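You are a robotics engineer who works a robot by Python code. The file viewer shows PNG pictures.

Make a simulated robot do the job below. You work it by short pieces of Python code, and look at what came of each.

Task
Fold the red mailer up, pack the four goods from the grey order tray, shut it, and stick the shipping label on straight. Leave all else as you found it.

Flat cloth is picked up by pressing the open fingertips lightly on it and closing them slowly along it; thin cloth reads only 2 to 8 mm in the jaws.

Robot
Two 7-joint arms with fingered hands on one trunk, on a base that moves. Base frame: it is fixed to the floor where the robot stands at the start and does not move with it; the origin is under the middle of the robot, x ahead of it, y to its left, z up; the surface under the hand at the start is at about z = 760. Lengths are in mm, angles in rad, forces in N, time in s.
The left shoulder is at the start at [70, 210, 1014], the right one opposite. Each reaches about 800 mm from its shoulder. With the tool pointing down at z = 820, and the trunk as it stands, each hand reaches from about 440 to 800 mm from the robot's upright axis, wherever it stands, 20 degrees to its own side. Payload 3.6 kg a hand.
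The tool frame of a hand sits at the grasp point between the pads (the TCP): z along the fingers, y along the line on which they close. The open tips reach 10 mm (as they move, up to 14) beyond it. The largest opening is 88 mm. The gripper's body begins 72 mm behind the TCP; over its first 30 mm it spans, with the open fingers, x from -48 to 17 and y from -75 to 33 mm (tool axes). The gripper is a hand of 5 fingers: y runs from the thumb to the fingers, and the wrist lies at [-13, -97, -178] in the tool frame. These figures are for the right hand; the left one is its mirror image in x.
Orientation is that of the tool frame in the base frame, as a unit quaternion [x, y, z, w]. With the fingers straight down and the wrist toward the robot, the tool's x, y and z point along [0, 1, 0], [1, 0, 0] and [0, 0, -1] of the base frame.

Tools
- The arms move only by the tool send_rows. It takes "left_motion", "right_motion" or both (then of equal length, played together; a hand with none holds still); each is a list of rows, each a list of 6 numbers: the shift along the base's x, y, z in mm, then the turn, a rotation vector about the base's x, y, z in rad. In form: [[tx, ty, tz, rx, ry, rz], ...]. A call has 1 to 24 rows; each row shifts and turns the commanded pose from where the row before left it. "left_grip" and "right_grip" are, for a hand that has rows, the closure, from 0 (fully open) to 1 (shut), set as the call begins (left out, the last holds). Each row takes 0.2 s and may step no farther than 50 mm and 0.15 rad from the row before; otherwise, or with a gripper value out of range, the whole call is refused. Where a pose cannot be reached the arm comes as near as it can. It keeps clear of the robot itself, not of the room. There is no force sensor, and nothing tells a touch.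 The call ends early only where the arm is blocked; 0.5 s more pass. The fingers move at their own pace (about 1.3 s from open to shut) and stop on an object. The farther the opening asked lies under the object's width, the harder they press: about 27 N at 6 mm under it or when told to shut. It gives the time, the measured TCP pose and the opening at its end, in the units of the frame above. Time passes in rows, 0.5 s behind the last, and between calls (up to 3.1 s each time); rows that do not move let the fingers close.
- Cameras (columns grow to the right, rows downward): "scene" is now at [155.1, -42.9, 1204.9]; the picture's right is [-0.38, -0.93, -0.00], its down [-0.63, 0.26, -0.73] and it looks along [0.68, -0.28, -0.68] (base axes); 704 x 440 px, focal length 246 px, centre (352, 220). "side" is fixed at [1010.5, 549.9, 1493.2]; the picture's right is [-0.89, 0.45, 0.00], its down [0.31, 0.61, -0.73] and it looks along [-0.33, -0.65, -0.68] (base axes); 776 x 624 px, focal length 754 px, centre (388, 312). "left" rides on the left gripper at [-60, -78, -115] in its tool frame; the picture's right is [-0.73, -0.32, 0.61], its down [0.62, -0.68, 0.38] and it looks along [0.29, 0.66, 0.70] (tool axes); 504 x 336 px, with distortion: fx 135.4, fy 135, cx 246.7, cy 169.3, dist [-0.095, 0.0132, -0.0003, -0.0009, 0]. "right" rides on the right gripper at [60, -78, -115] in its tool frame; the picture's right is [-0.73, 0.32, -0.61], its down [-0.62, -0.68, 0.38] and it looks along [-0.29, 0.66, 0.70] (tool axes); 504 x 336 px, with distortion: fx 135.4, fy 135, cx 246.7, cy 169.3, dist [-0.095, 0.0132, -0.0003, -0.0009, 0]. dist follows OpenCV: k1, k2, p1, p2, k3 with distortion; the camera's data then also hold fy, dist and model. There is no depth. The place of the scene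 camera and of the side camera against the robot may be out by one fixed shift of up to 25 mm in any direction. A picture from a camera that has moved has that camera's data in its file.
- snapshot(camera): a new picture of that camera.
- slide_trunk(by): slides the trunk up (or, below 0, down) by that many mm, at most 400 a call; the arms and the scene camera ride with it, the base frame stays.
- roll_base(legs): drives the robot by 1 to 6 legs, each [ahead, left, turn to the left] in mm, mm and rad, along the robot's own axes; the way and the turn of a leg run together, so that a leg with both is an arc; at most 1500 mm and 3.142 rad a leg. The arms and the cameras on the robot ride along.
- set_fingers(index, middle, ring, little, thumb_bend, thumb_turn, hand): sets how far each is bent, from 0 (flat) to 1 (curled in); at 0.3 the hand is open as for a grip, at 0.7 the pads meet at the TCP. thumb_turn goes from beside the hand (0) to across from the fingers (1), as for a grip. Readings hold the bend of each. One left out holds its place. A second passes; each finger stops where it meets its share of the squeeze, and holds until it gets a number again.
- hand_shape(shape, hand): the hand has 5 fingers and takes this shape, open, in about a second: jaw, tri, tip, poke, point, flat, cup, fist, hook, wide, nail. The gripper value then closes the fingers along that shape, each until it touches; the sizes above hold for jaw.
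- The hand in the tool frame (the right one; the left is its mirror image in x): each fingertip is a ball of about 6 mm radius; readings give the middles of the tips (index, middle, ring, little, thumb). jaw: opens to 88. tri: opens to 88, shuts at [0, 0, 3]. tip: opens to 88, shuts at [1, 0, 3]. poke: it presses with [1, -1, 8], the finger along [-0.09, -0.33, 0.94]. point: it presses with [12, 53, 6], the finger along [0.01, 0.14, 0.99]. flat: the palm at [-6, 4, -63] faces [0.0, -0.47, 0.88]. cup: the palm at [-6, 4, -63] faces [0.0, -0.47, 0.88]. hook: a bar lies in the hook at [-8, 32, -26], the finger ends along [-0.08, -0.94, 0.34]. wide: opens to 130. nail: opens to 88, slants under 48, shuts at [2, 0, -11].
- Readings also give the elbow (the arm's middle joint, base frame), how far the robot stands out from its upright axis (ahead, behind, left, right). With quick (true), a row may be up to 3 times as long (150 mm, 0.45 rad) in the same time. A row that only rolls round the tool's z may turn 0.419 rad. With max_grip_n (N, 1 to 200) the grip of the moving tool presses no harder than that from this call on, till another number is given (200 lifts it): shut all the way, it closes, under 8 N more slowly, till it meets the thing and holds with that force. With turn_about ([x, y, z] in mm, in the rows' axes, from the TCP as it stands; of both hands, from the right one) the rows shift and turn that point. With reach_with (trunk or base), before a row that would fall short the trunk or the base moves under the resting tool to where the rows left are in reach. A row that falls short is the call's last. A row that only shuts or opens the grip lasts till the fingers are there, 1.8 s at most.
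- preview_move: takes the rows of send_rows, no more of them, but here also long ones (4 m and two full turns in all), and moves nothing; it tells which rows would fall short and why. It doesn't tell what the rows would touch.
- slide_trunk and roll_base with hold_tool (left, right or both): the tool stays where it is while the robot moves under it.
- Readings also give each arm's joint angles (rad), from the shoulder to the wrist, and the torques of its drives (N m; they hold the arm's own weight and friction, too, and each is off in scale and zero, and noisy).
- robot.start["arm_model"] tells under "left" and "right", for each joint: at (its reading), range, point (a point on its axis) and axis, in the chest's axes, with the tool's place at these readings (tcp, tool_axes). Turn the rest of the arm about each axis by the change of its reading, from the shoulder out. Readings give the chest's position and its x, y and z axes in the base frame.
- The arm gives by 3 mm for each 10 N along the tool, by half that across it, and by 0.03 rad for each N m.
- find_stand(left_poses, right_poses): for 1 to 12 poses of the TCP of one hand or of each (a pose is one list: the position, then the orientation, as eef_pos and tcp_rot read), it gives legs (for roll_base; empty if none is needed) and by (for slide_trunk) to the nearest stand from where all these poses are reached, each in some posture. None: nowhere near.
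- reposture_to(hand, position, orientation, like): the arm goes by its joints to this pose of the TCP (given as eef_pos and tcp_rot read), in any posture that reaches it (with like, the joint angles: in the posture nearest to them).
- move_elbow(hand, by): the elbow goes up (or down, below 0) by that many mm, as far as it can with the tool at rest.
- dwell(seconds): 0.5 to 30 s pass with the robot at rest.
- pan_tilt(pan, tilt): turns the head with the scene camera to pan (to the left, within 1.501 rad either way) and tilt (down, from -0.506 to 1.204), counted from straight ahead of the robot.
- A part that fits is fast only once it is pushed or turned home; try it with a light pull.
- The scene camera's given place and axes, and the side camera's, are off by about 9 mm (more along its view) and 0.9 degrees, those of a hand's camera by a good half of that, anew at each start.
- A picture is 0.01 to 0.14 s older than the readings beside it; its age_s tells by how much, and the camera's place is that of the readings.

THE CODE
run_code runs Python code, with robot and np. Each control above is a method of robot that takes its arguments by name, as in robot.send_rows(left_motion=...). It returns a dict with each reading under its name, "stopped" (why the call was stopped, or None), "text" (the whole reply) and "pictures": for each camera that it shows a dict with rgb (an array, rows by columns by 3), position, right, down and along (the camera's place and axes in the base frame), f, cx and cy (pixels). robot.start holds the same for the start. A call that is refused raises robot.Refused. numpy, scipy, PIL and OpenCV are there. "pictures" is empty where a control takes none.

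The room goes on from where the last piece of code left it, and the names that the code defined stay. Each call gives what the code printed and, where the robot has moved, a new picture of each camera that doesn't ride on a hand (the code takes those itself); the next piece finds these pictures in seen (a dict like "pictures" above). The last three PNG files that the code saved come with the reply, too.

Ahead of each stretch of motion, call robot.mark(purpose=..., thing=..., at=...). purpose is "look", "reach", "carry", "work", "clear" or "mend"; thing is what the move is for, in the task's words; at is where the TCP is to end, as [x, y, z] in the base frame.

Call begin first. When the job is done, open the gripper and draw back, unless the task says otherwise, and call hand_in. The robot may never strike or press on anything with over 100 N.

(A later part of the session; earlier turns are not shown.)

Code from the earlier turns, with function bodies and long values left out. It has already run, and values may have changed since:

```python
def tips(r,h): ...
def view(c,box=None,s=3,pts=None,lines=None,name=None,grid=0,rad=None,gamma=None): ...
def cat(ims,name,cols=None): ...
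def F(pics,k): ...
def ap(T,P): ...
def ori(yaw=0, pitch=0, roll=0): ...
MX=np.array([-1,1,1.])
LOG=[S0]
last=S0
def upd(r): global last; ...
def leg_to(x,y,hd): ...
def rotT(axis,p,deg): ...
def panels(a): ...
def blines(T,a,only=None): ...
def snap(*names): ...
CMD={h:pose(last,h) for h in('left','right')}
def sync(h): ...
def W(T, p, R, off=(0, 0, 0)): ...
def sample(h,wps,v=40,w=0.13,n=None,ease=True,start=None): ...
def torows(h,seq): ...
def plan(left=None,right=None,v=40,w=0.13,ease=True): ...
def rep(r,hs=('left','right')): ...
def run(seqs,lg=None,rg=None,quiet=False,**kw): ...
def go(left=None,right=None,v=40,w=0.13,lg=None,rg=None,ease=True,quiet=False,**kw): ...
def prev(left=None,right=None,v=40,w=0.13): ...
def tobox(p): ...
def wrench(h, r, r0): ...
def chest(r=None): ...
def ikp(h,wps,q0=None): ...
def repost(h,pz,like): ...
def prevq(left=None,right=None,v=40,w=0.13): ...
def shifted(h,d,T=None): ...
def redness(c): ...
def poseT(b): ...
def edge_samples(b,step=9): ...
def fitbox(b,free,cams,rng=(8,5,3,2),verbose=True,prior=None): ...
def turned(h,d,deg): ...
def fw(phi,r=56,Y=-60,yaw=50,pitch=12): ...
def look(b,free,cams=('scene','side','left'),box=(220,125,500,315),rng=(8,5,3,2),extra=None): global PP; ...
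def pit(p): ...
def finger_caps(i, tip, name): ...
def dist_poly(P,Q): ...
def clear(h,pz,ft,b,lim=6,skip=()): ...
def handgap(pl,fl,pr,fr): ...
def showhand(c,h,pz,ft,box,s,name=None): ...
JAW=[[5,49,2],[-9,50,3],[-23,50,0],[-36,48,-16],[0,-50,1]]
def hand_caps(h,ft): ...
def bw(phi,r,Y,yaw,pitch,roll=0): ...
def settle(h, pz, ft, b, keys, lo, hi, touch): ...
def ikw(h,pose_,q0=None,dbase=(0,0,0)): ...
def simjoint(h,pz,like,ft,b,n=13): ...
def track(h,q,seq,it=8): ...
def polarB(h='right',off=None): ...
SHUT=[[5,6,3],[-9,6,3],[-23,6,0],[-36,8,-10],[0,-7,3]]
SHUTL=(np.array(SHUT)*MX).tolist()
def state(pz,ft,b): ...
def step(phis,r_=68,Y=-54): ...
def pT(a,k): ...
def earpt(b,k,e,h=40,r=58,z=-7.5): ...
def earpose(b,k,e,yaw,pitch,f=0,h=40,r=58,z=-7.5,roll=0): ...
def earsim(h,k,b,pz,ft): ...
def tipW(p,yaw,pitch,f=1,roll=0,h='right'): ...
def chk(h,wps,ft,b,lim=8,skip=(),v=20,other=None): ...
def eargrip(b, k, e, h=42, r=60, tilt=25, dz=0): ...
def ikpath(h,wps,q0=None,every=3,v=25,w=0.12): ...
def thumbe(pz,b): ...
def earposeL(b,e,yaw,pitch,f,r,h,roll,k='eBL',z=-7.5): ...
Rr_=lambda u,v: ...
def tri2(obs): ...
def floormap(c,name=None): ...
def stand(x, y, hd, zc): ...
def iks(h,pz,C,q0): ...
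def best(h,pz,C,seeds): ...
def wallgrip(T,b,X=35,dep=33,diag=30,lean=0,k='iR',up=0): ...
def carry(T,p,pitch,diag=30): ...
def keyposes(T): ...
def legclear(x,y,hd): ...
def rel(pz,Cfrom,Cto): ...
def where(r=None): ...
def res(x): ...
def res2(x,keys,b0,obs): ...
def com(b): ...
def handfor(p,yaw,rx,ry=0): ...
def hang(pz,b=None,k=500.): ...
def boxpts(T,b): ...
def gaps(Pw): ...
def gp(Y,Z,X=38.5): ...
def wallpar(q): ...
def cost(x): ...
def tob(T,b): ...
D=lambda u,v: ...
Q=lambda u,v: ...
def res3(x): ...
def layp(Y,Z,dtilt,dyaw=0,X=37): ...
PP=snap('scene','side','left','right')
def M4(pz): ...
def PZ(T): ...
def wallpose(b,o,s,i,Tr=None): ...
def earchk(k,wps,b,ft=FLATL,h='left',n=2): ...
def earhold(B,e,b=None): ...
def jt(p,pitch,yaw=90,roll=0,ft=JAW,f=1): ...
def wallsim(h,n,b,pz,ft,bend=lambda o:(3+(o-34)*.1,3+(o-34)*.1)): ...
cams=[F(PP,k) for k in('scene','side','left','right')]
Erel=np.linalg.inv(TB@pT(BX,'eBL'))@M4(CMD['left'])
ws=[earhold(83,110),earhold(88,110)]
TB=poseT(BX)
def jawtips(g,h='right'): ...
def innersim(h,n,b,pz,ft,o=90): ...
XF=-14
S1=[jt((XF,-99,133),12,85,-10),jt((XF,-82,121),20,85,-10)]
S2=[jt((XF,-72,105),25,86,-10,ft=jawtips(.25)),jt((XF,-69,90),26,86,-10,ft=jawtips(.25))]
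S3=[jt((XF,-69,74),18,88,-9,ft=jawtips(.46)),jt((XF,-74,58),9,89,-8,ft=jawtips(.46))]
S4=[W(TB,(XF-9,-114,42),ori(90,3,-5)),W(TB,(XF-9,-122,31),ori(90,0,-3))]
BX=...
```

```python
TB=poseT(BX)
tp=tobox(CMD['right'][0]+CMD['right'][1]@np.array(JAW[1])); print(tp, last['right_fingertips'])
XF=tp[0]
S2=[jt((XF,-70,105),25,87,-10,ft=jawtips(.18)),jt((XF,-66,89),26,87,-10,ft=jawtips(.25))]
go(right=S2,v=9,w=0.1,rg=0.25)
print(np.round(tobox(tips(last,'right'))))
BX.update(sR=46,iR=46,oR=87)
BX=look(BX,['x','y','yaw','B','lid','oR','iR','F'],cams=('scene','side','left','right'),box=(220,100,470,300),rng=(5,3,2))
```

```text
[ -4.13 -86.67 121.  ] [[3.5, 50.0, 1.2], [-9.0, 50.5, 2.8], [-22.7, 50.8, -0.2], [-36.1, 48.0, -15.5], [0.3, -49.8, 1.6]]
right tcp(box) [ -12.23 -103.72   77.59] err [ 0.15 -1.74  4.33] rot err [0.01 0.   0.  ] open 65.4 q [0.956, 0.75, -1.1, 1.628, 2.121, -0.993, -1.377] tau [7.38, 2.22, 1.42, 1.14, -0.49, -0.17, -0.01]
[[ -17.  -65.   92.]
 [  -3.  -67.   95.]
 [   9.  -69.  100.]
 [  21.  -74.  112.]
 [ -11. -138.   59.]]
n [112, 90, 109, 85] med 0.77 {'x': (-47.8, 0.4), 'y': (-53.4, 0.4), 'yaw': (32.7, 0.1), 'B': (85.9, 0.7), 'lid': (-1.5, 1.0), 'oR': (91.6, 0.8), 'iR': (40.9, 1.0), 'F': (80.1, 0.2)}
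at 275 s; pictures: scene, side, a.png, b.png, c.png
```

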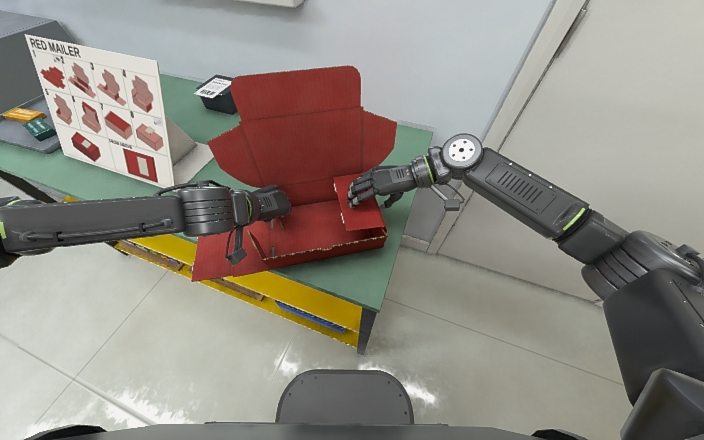

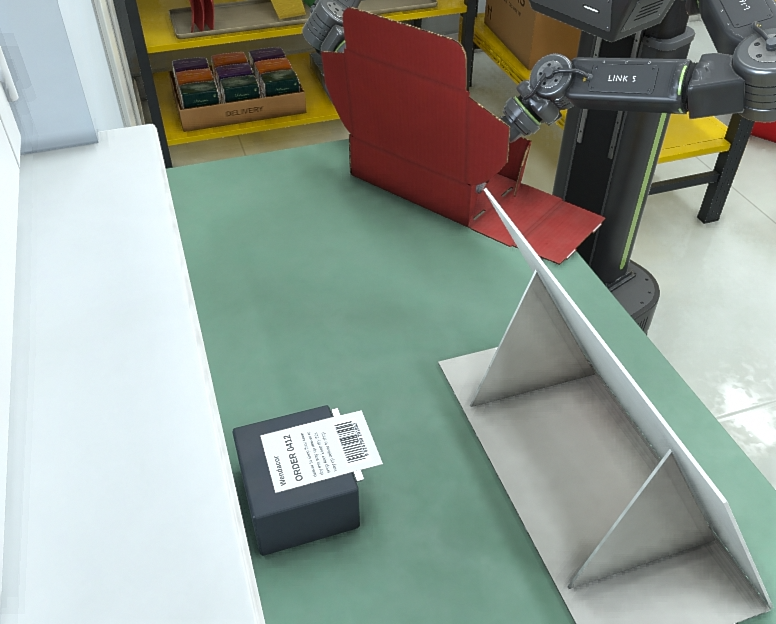

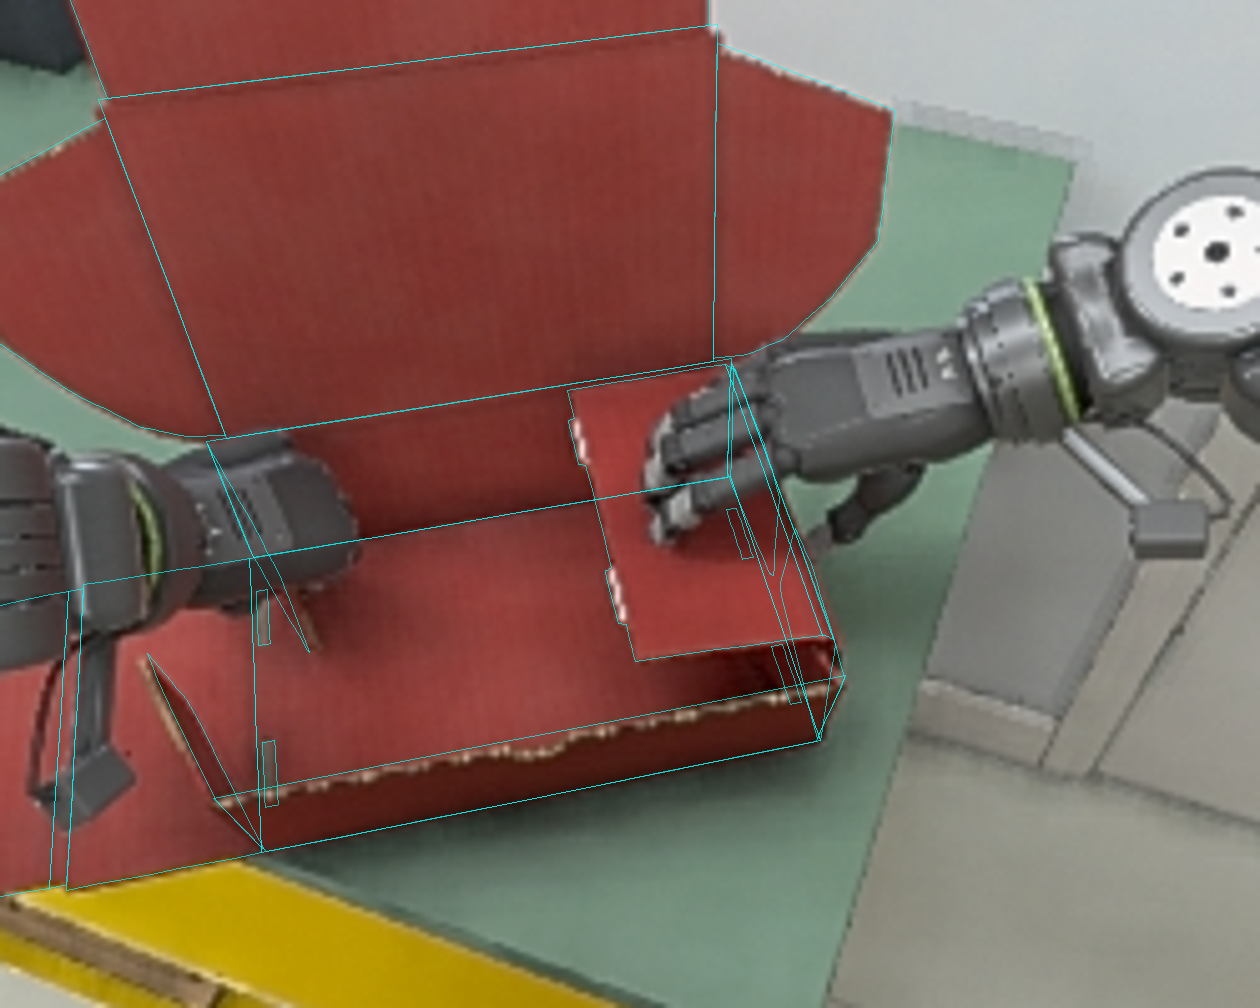

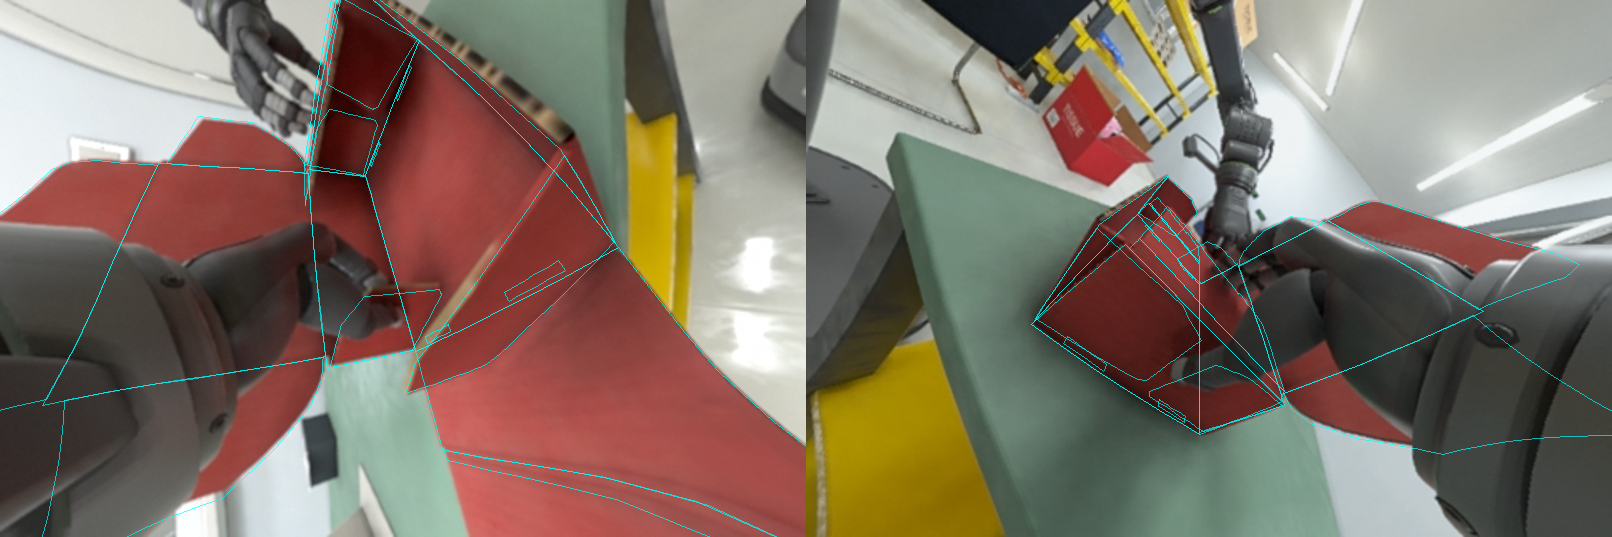

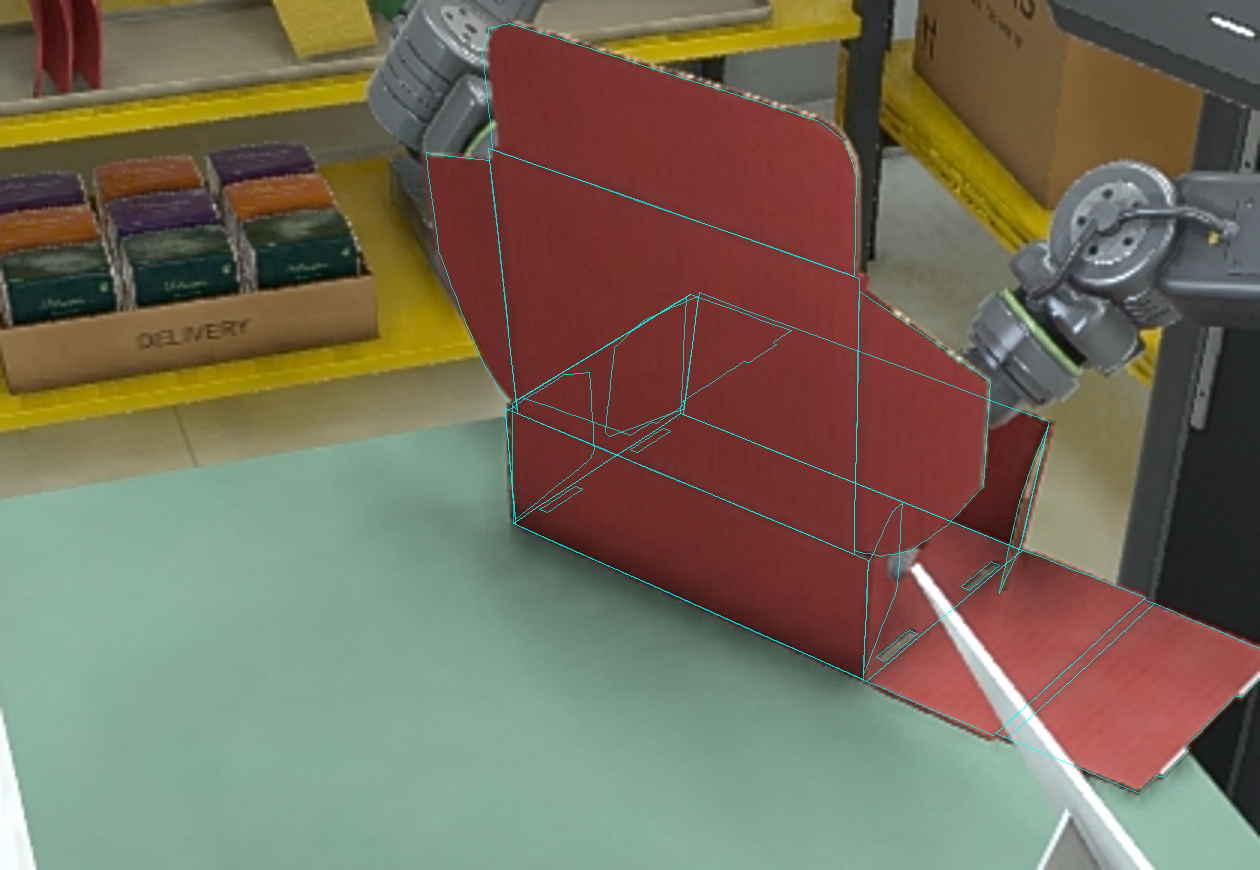

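```python
cat([view(F(PP,'left'),(150,0,300,140),6,gamma=.55),view(F(PP,'right'),(130,90,320,290),4.2,gamma=.6)],'a.png')
view(F(PP,'scene'),(320,155,410,250),12,gamma=.7,name='b.png')
for r in LOG[-6:]: print(r.get('right_joint torques'), r.get('left_joint torques'))
```

```text
[10.99, 2.4, 5.05, 0.8, -0.19, 0.61, 0.04] [11.06, 0.11, 6.62, 0.91, -0.2, 0.08, -0.02]
[9.27, 9.91, 5.26, 1.78, 0.62, 0.13, 0.1] [11.09, -0.22, 6.76, 0.91, -0.19, 0.25, -0.07]
[11.65, 3.2, 5.71, 1.09, 0.58, 0.46, 0.04] [10.13, 0.36, 6.51, 0.94, -0.15, 0.31, -0.01]
[11.79, 3.06, 5.55, 1.01, 0.47, 0.4, 0.11] [9.2, 0.74, 6.02, 1.95, -0.12, 0.18, 0.01]
[10.31, 2.54, 4.41, 1.7, 0.47, 0.39, 0.07] [8.05, 0.31, 4.87, 2.5, 0.25, 0.36, 0.07]
[7.38, 2.22, 1.42, 1.14, -0.49, -0.17, -0.01] [9.0, -0.6, 5.23, 2.36, 0.26, 0.45, 0.06]
at 275 s; pictures: a.png, b.png
```

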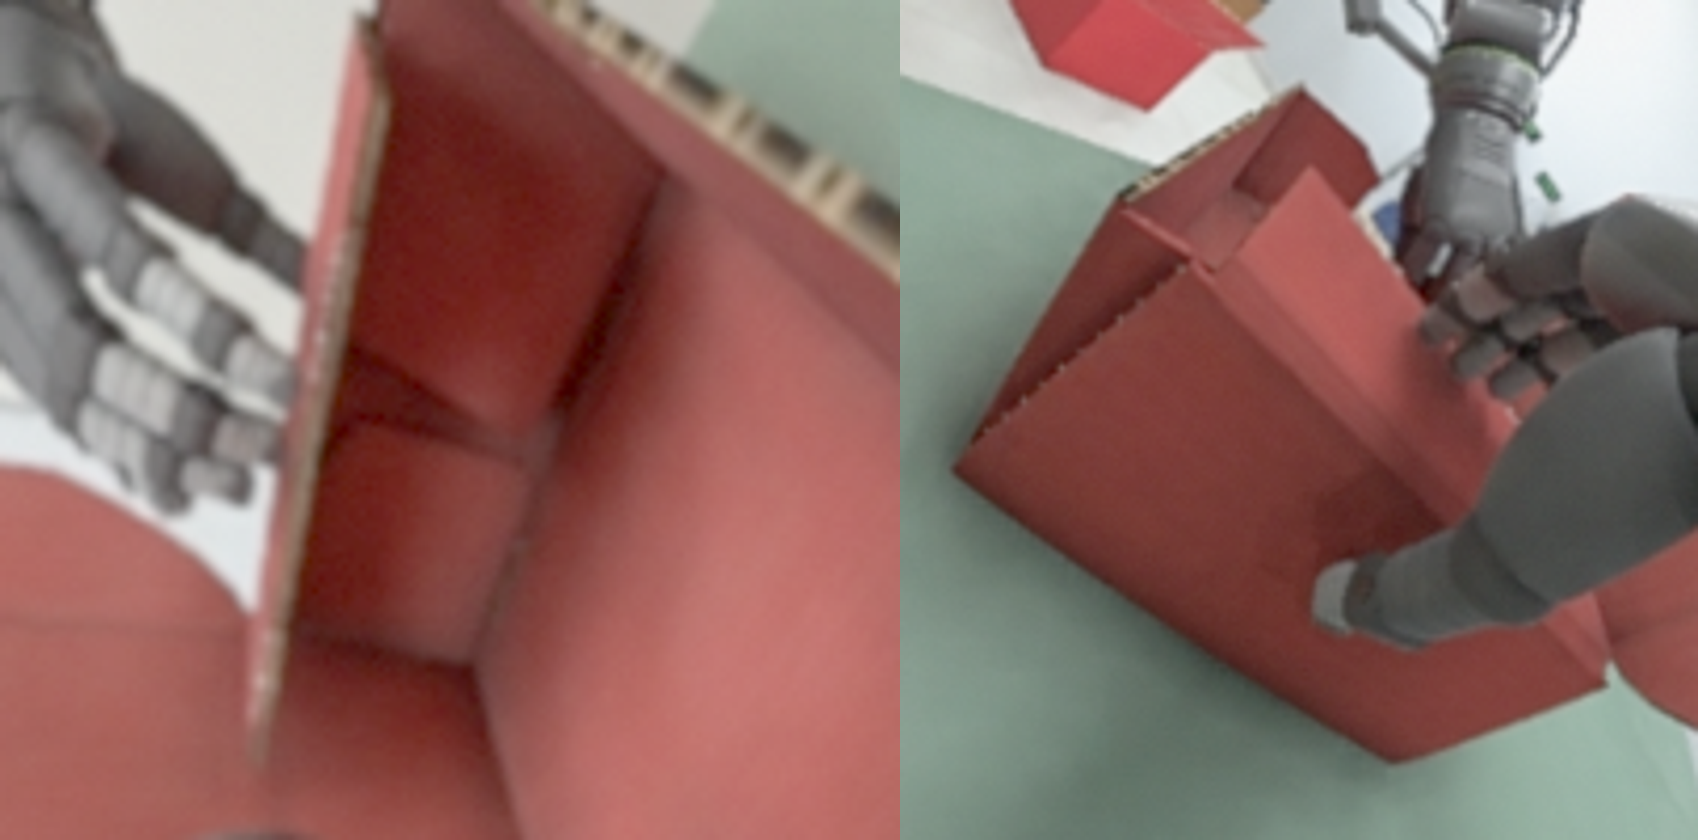

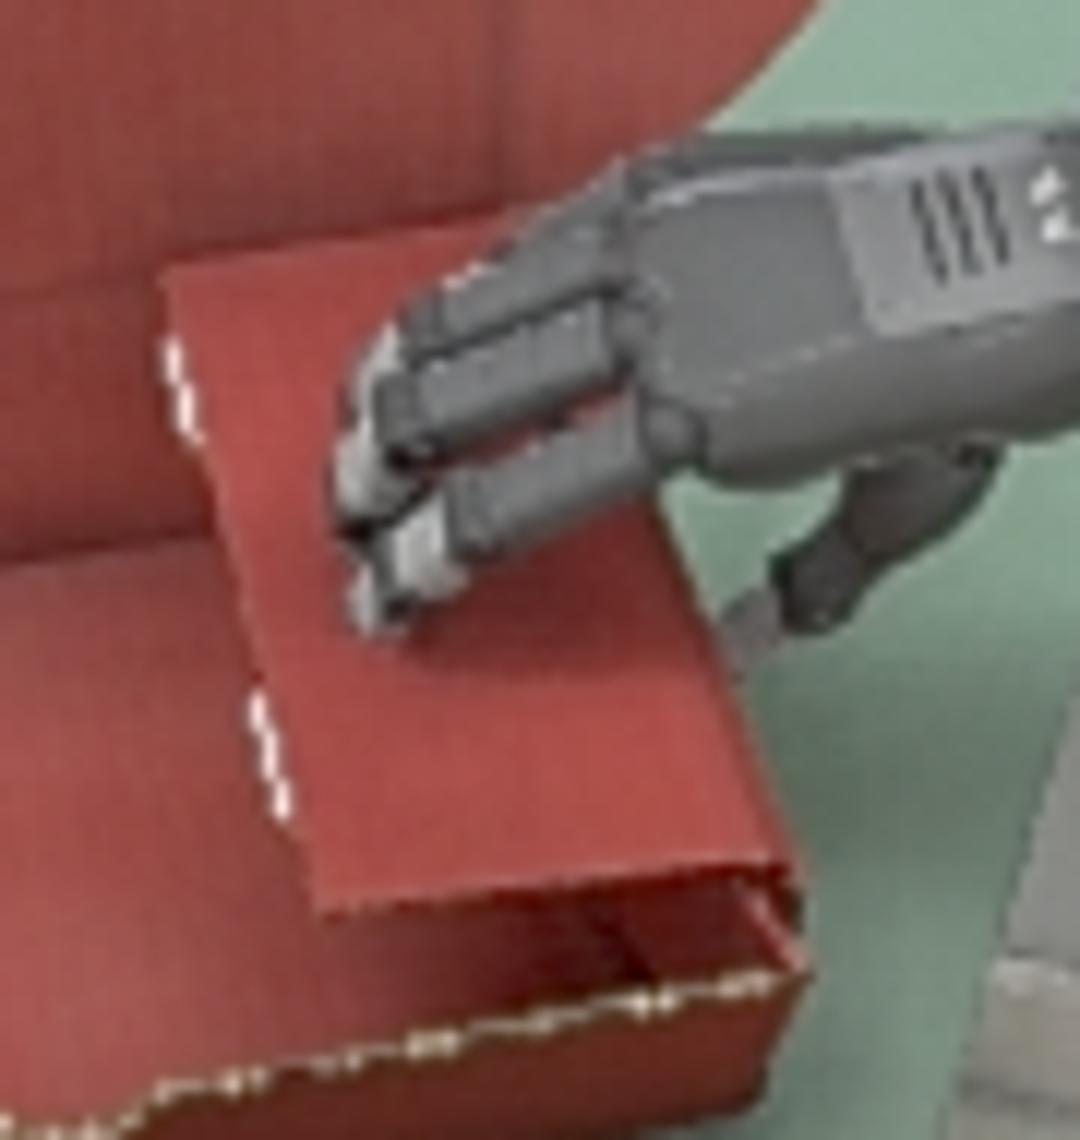

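```python
TB=poseT(BX); XT=tobox(CMD['right'][0])[0]; print(XT)
S3=[W(TB,(XT,-108,66),ori(88,18,-9)),W(TB,(XT,-107,52),ori(89,8,-8))]
go(right=S3,v=9,w=0.1,rg=0.43)
print(np.round(tobox(tips(last,'right'))))
BX.update(sR=63,iR=63,oR=88,F=84)
BX=look(BX,['x','y','yaw','B','lid','oR','iR','F'],cams=('scene','side','left','right'),box=(270,140,430,280),rng=(5,3,2))
cat([view(F(PP,'left'),(150,0,300,140),6,gamma=.55),view(F(PP,'right'),(130,90,320,290),4.2,gamma=.6)],'c.png')
```

```text
-14.452783281709372
STOPPED stopped in row 5 (right hand): the arm was blocked; the commanded pose is now the measured one
clock: 276.9
left_eef_pos: [399.6, -334.6, 802.8]
left_tcp_rot: [0.906, 0.327, 0.246, -0.106]
left_opening: 0.1
left_shape: jaw
left_bend: [0.7, 0.71, 0.71, 0.72, 0.71, 1.0]
left_fingertips: [[-4.9, 4.4, 4.3], [11.3, 4.1, 4.4], [21.7, 2.4, -0.8], [36.3, 1.4, -10.3], [-0.8, -5.3, 1.4]]
left_joint angles: [1.365, 1.012, -1.761, 2.208, 0.534, -0.874, 0.328]
left_joint torques: [8.98, 1.95, 5.36, 0.6, -0.33, -0.35, 0.01]
left_elbow: [112.7, -85.7, 1040.5]
right_eef_pos: [442.2, -542.4, 838.2]
right_tcp_rot: [-0.205, 0.968, 0.136, 0.048]
right_opening: 54.3
right_shape: jaw
right_bend: [0.4, 0.39, 
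right tcp(box) [ -14.28 -107.04   77.99] err [ 0.17 -0.04 25.99] rot err [0.1  0.03 0.01] open 54.3 q [1.087, 0.73, -1.19, 1.665, 1.934, -1.047, -1.168] tau [8.41, 4.58, 1.67, -0.52, -1.39, -0.12, -0.12]
Traceback (most recent call last):
  File "code162", line 3, in <module>
    go(right=S3,v=9,w=0.1,rg=0.43)
    ~~^^^^^^^^^^^^^^^^^^^^^^^^^^^^
  File "code12", line 44, in go
    return run(plan(left,right,v,w,ease),lg,rg,quiet,**kw)
  File "code12", line 40, in run
    print(r['text'][:600]); rep(r,list(seqs)); raise RuntimeError('stopped')
                                               ^^^^^^^^^^^^^^^^^^^^^^^^^^^^^
RuntimeError: stopped
at 277 s; pictures: scene, side
```

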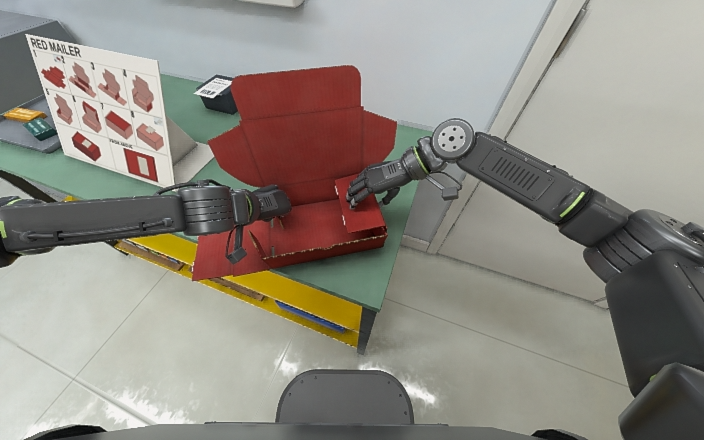

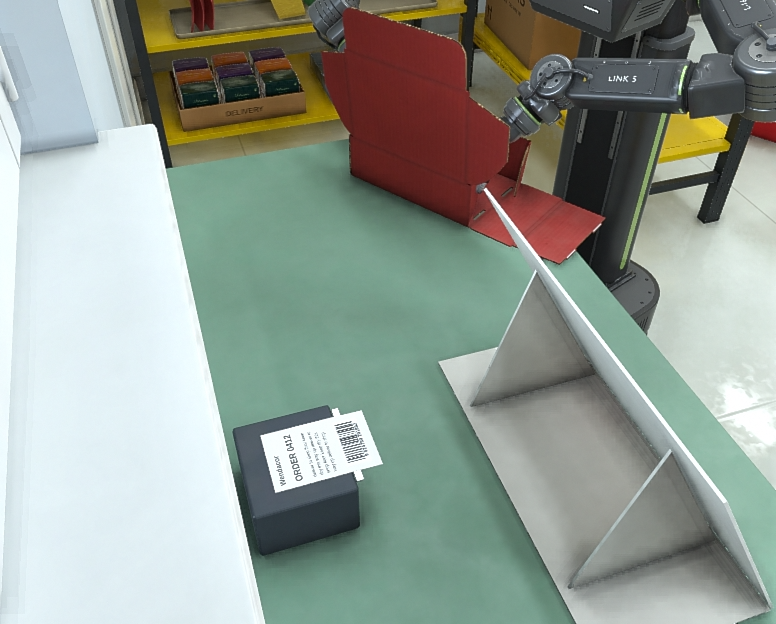

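```python
print(last['text'][600:2500])
sync('right')
print(np.round(tobox(tips(last,'right')))); rep(last)
BX=look(BX,['x','y','yaw','B','lid','oR','iR','F'],cams=('scene','side','left','right'),box=(300,150,410,260),rng=(5,3,2))
view(F(PP,'scene'),(320,155,410,250),12,gamma=.7,name='a.png')
cat([view(F(PP,'left'),(150,0,300,140),6,gamma=.55),view(F(PP,'right'),(130,90,320,290),4.2,gamma=.6)],'c.png')
```

```text
0.45, 0.45, 0.5, 0.99]
right_fingertips: [[5.6, 40.5, 3.0], [-9.1, 39.7, 3.4], [-23.1, 34.3, 0.5], [-35.5, 36.0, -10.7], [1.7, -27.1, 3.0]]
right_joint angles: [1.087, 0.73, -1.19, 1.665, 1.934, -1.047, -1.168]
right_joint torques: [8.41, 4.58, 1.67, -0.52, -1.39, -0.12, -0.12]
right_elbow: [318.3, -912.1, 974.8]
right joints allow a turn about the tool's z of: [4.014, -2.094]
trunk travel left (down, up): [-619.0, 321.0]
robot x, y, heading: [-47.8, -580.1, 0.193]
stands out: [560.0, 267.0, 521.0, 470.0]
chest position: [-46.2, -580.5, 1081.1]
chest axes: [[0.9815, 0.1915, -0.0006], [-0.1915, 0.9815, 0.0003], [0.0006, -0.0002, 1.0]]
head pan, tilt: [-0.002, 0.949]
stopped in row 5 (right hand): the arm was blocked; the commanded pose is now the measured one
[[ -20.  -67.   84.]
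 [  -5.  -68.   86.]
 [   8.  -74.   89.]
 [  19.  -76.  102.]
 [ -15. -133.   68.]]
left tcp(box) [ 31.82 100.01  42.59] err [ 0.67 -0.44 -0.75] rot err [0. 0. 0.] open 0.1 q [1.365, 1.012, -1.761, 2.208, 0.534, -0.874, 0.328] tau [8.98, 1.95, 5.36, 0.6, -0.33, -0.35, 0.01]
right tcp(box) [ -14.28 -107.04   77.99] err [0. 0. 0.] rot err [0. 0. 0.] open 54.3 q [1.087, 0.73, -1.19, 1.665, 1.934, -1.047, -1.168] tau [8.41, 4.58, 1.67, -0.52, -1.39, -0.12, -0.12]
n [104, 90, 97, 87] med 0.95 {'x': (-45.7, 0.5), 'y': (-54.7, 0.4), 'yaw': (33.2, 0.1), 'B': (87.1, 0.8), 'lid': (-3.1, 1.0), 'oR': (93.4, 1.2), 'iR': (40.9, 15.0), 'F': (80.3, 0.2)}
at 277 s; pictures: b.png, a.png, c.png
```

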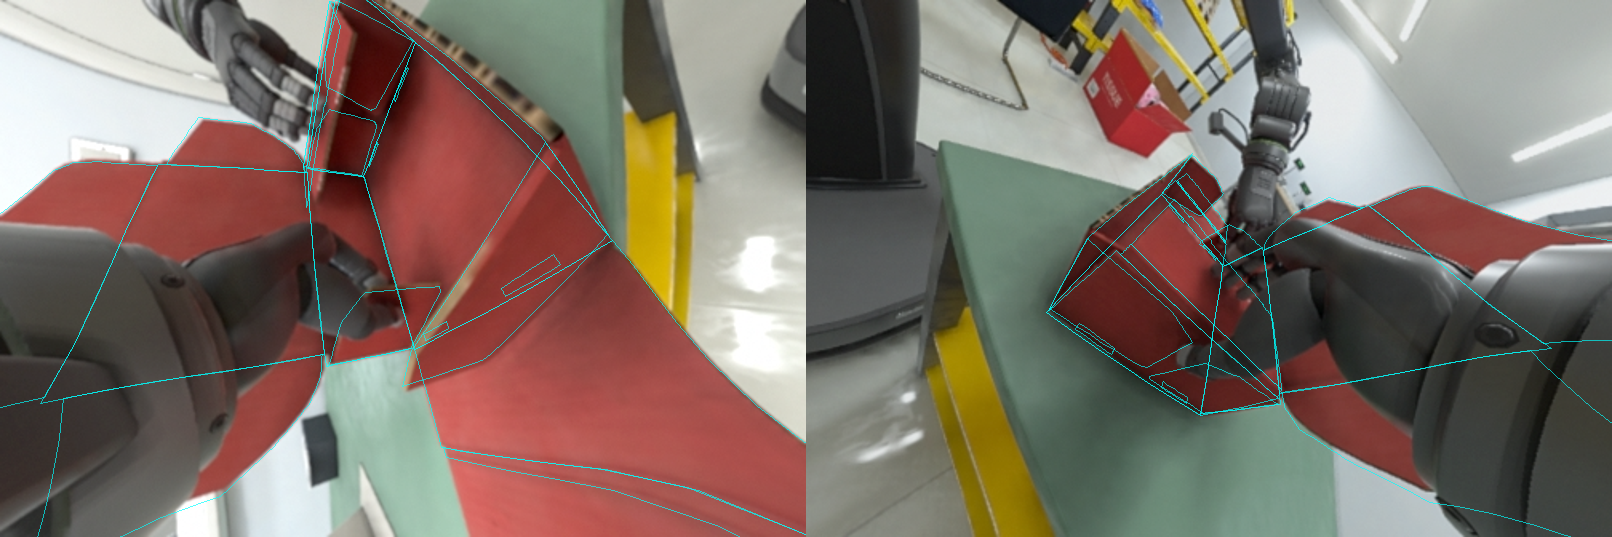

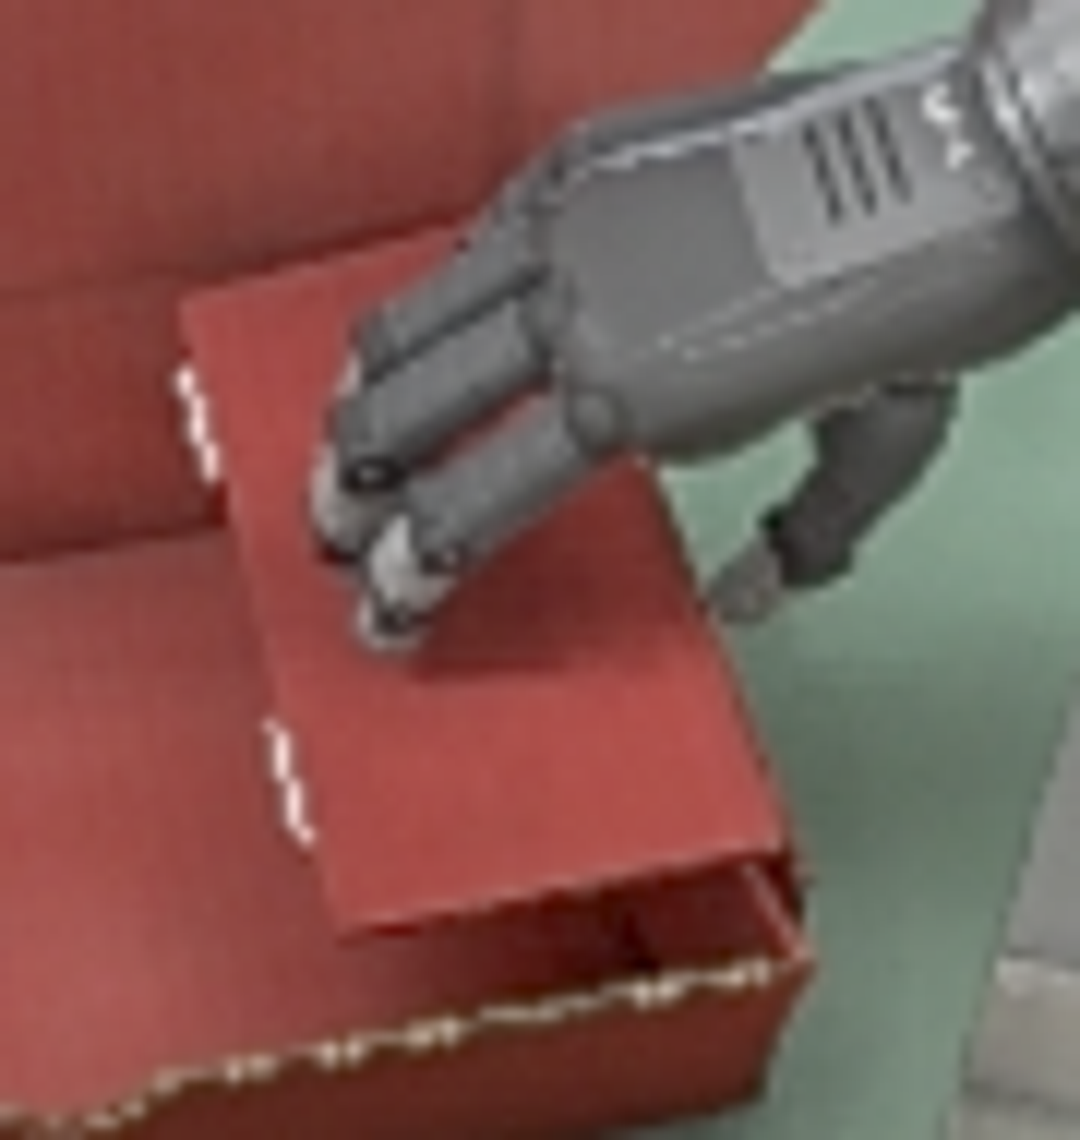

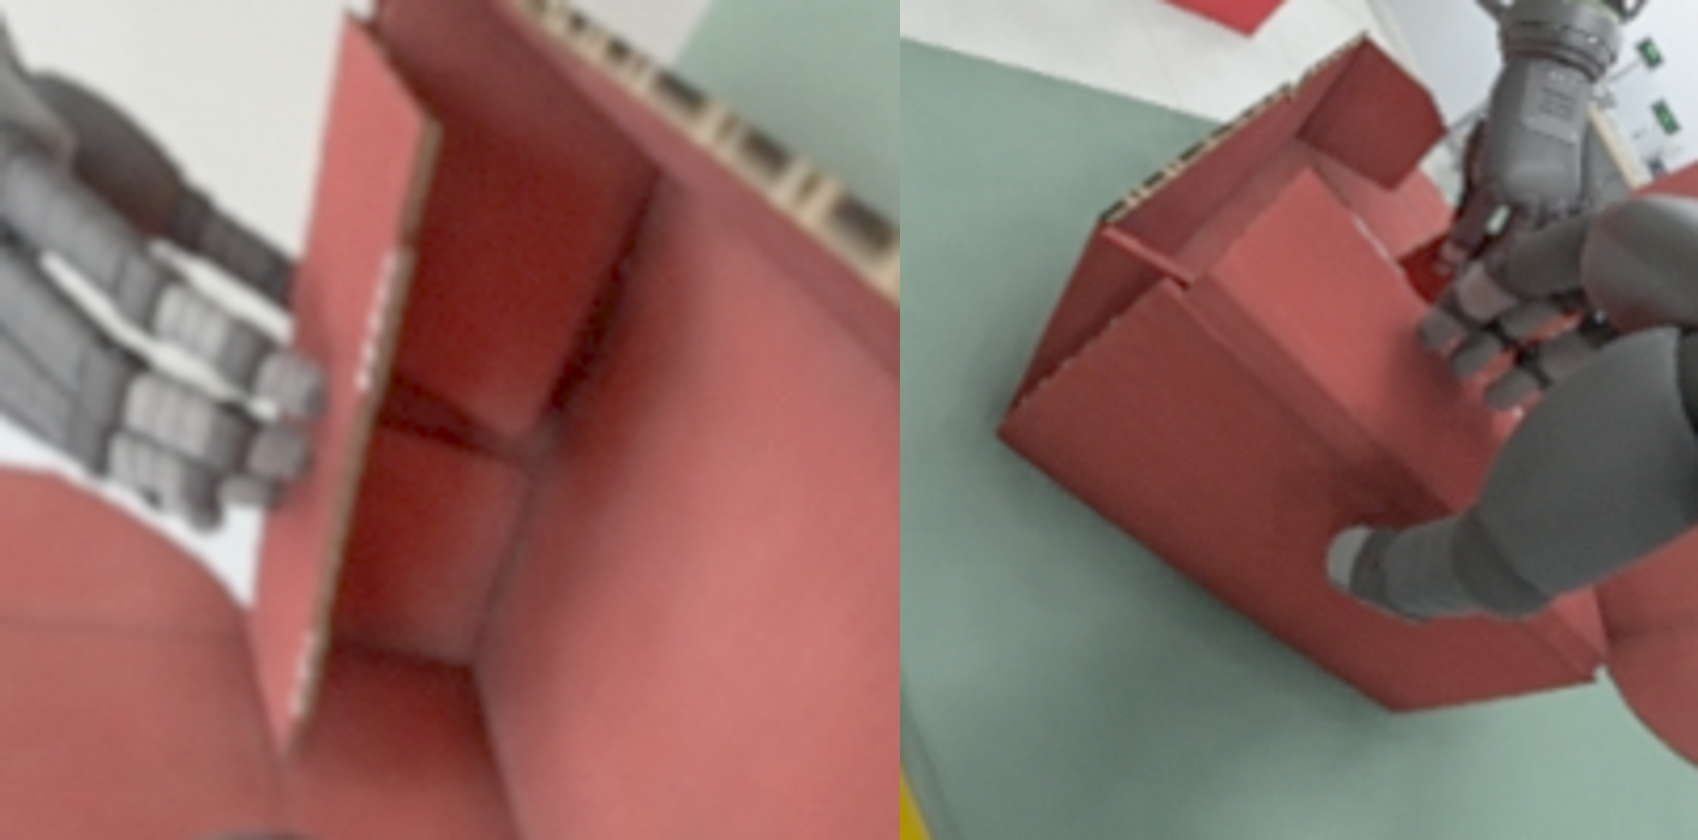

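```python
BX.update(x=-46.5,y=-54.2,yaw=33.0,F=80,B=87,oR=89,sR=36,iR=36,eFR=92,eBR=92); TB=poseT(BX)
ji=lambda p,pitch,yaw,roll,g=0: W(TB,p,ori(yaw,pitch,roll),jawtips(g)[0])
A0=[ji((-22,-72,100),20,88,-10),ji((-26,-76,107),22,80,-10)]
A1=[ji((-40,-76,107),23,58,-9),ji((-42,-76,107),24,40,-8),ji((-32,-76,107),24,21,-6)]
A2=[ji((-9,-76,107),24,21,-6)]
for pz in sample('right',A0+A1+A2,15,0.12,ease=False): print(np.round(tobox(pz[0])),'thumb',np.round(tobox(pz[0]+pz[1]@JAW[4])),innersim('right','R',BX,pz,JAW,o=89))
q=ikpath('right',A0+A1+A2,every=3); print(prevq(right=A0+A1+A2))
```

```text
[ -16. -118.   85.] thumb [ -15. -165.   68.] (np.float64(84.0), 'index', -22, 52, '')
[ -24. -122.   90.] thumb [ -27. -168.   71.] (np.float64(76.0), 'index', -25, 51, '')
[ -33. -122.   91.] thumb [ -41. -167.   72.] (np.float64(74.0), 'index', -29, 51, '')
[ -42. -121.   91.] thumb [ -55. -165.   71.] (np.float64(74.0), 'index', -33, 51, '')
[ -51. -120.   91.] thumb [ -70. -162.   71.] (np.float64(74.0), 'index', -37, 51, '')
[ -59. -118.   91.] thumb [ -82. -158.   70.] (np.float64(74.0), 'index', -40, 51, '')
[ -65. -115.   90.] thumb [ -92. -152.   70.] (np.float64(74.0), 'index', -41, 51, '')
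[ -70. -112.   90.] thumb [-101. -145.   69.] (np.float64(74.0), 'index', -42, 51, '')
[ -72. -109.   90.] thumb [-107. -138.   69.] (np.float64(74.0), 'index', -40, 51, 'F:thumb 12 | eFR:thumb 12')
[ -72. -105.   90.] thumb [-110. -129.   68.] (np.float64(74.0), 'index', -36, 51, 'F:thumb 9 | eFR:thumb 9')
[ -72. -100.   90.] thumb [-113. -120.   68.] (np.float64(74.0), 'index', -33, 51, 'F:thumb 11 | eFR:thumb 11')
[-63. -99.  90.] thumb [-105. -117.   68.] (np.float64(74.0), 'index', -23, 51, 'F:thumb 3 | eFR:thumb 5')
[-49. -99.  90.] thumb [ -91. -117.   68.] (np.float64(74.0), 'index', -9, 51, 'F:thumb -7 | eFR:thumb -3 | oR:thumb 5 | sR:thumb 10')
0 [ -17. -119.   87.] ep  0 mg 0.35 [ 1.    0.76 -1.08  1.65  2.02 -1.07 -1.28] elb [-300. -394.  203.]
3 [ -44. -121.   91.] ep  0 mg 0.53 [ 0.77  0.92 -0.92  1.99  1.68 -0.79 -0.81] elb [-360. -417.  186.]
6 [ -66. -114.   90.] ep  0 mg 0.25 [ 0.68  1.01 -0.96  2.26  0.98 -0.64 -0.  ] elb [-391. -428.  191.]
9 [ -72. -103.   90.] ep  0 mg 0.10 [ 0.67  0.94 -1.05  2.42  0.34 -0.92  0.69] elb [-379. -416.  173.]
11 [-49. -99.  90.] ep  0 mg 0.15 [ 0.83  0.87 -1.21  2.37  0.24 -1.03  0.89] elb [-345. -408.  182.]
12 rows: every row is in reach
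at 277 s; pictures: scene, side
```

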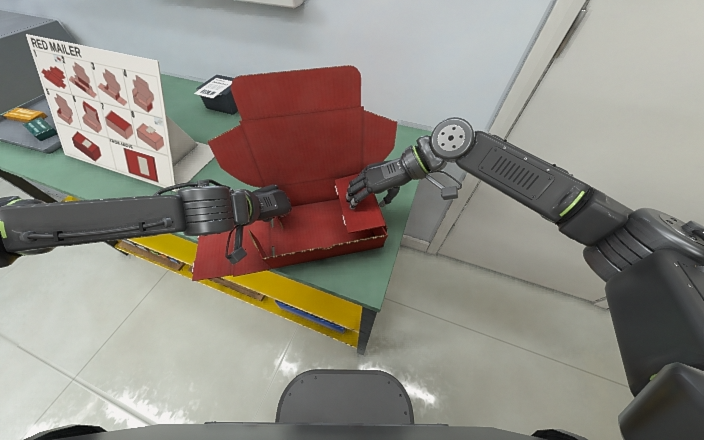

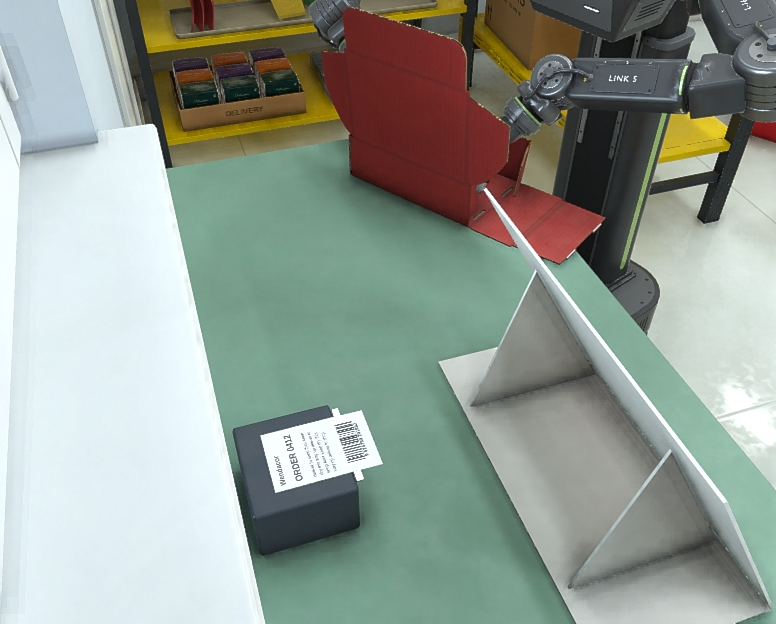

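```python
robot.mark(purpose='mend',thing='front wall of the red mailer, whose ear blocks the inner wall',at=[float(x) for x in A2[-1][0]])
go(right=A0,v=10,w=0.1,rg=0.0)
print(np.round(tobox(tips(last,'right'))))
BX=look(BX,['x','y','yaw','B','lid','oR','iR','F'],cams=('scene','side','left','right'),box=(300,150,410,260),rng=(5,3,2))
cat([view(F(PP,'left'),(150,0,300,140),6,gamma=.55),view(F(PP,'right'),(130,90,320,290),4.2,gamma=.6)],'c.png')
```

```text
right tcp(box) [ -24.91 -122.82   89.39] err [ 1.44  0.01 -2.23] rot err [-0.03 -0.01 -0.  ] open 88.1 q [0.993, 0.86, -1.117, 1.782, 1.97, -0.915, -1.15] tau [9.91, 4.53, 4.93, 1.43, 0.4, 0.36, 0.07]
[[ -25.  -74.  104.]
 [ -11.  -77.  106.]
 [   3.  -79.  111.]
 [  11.  -92.  124.]
 [ -30. -169.   72.]]
n [122, 86, 70, 98] med 0.85 {'x': (-41.8, 0.8), 'y': (-52.3, 0.4), 'yaw': (33.3, 0.2), 'B': (89.8, 0.9), 'lid': (-5.5, 1.0), 'oR': (84.2, 0.6), 'iR': (36.0, 15.0), 'F': (77.3, 0.5)}
at 279 s; pictures: scene, side, a.png, b.png, c.png
```

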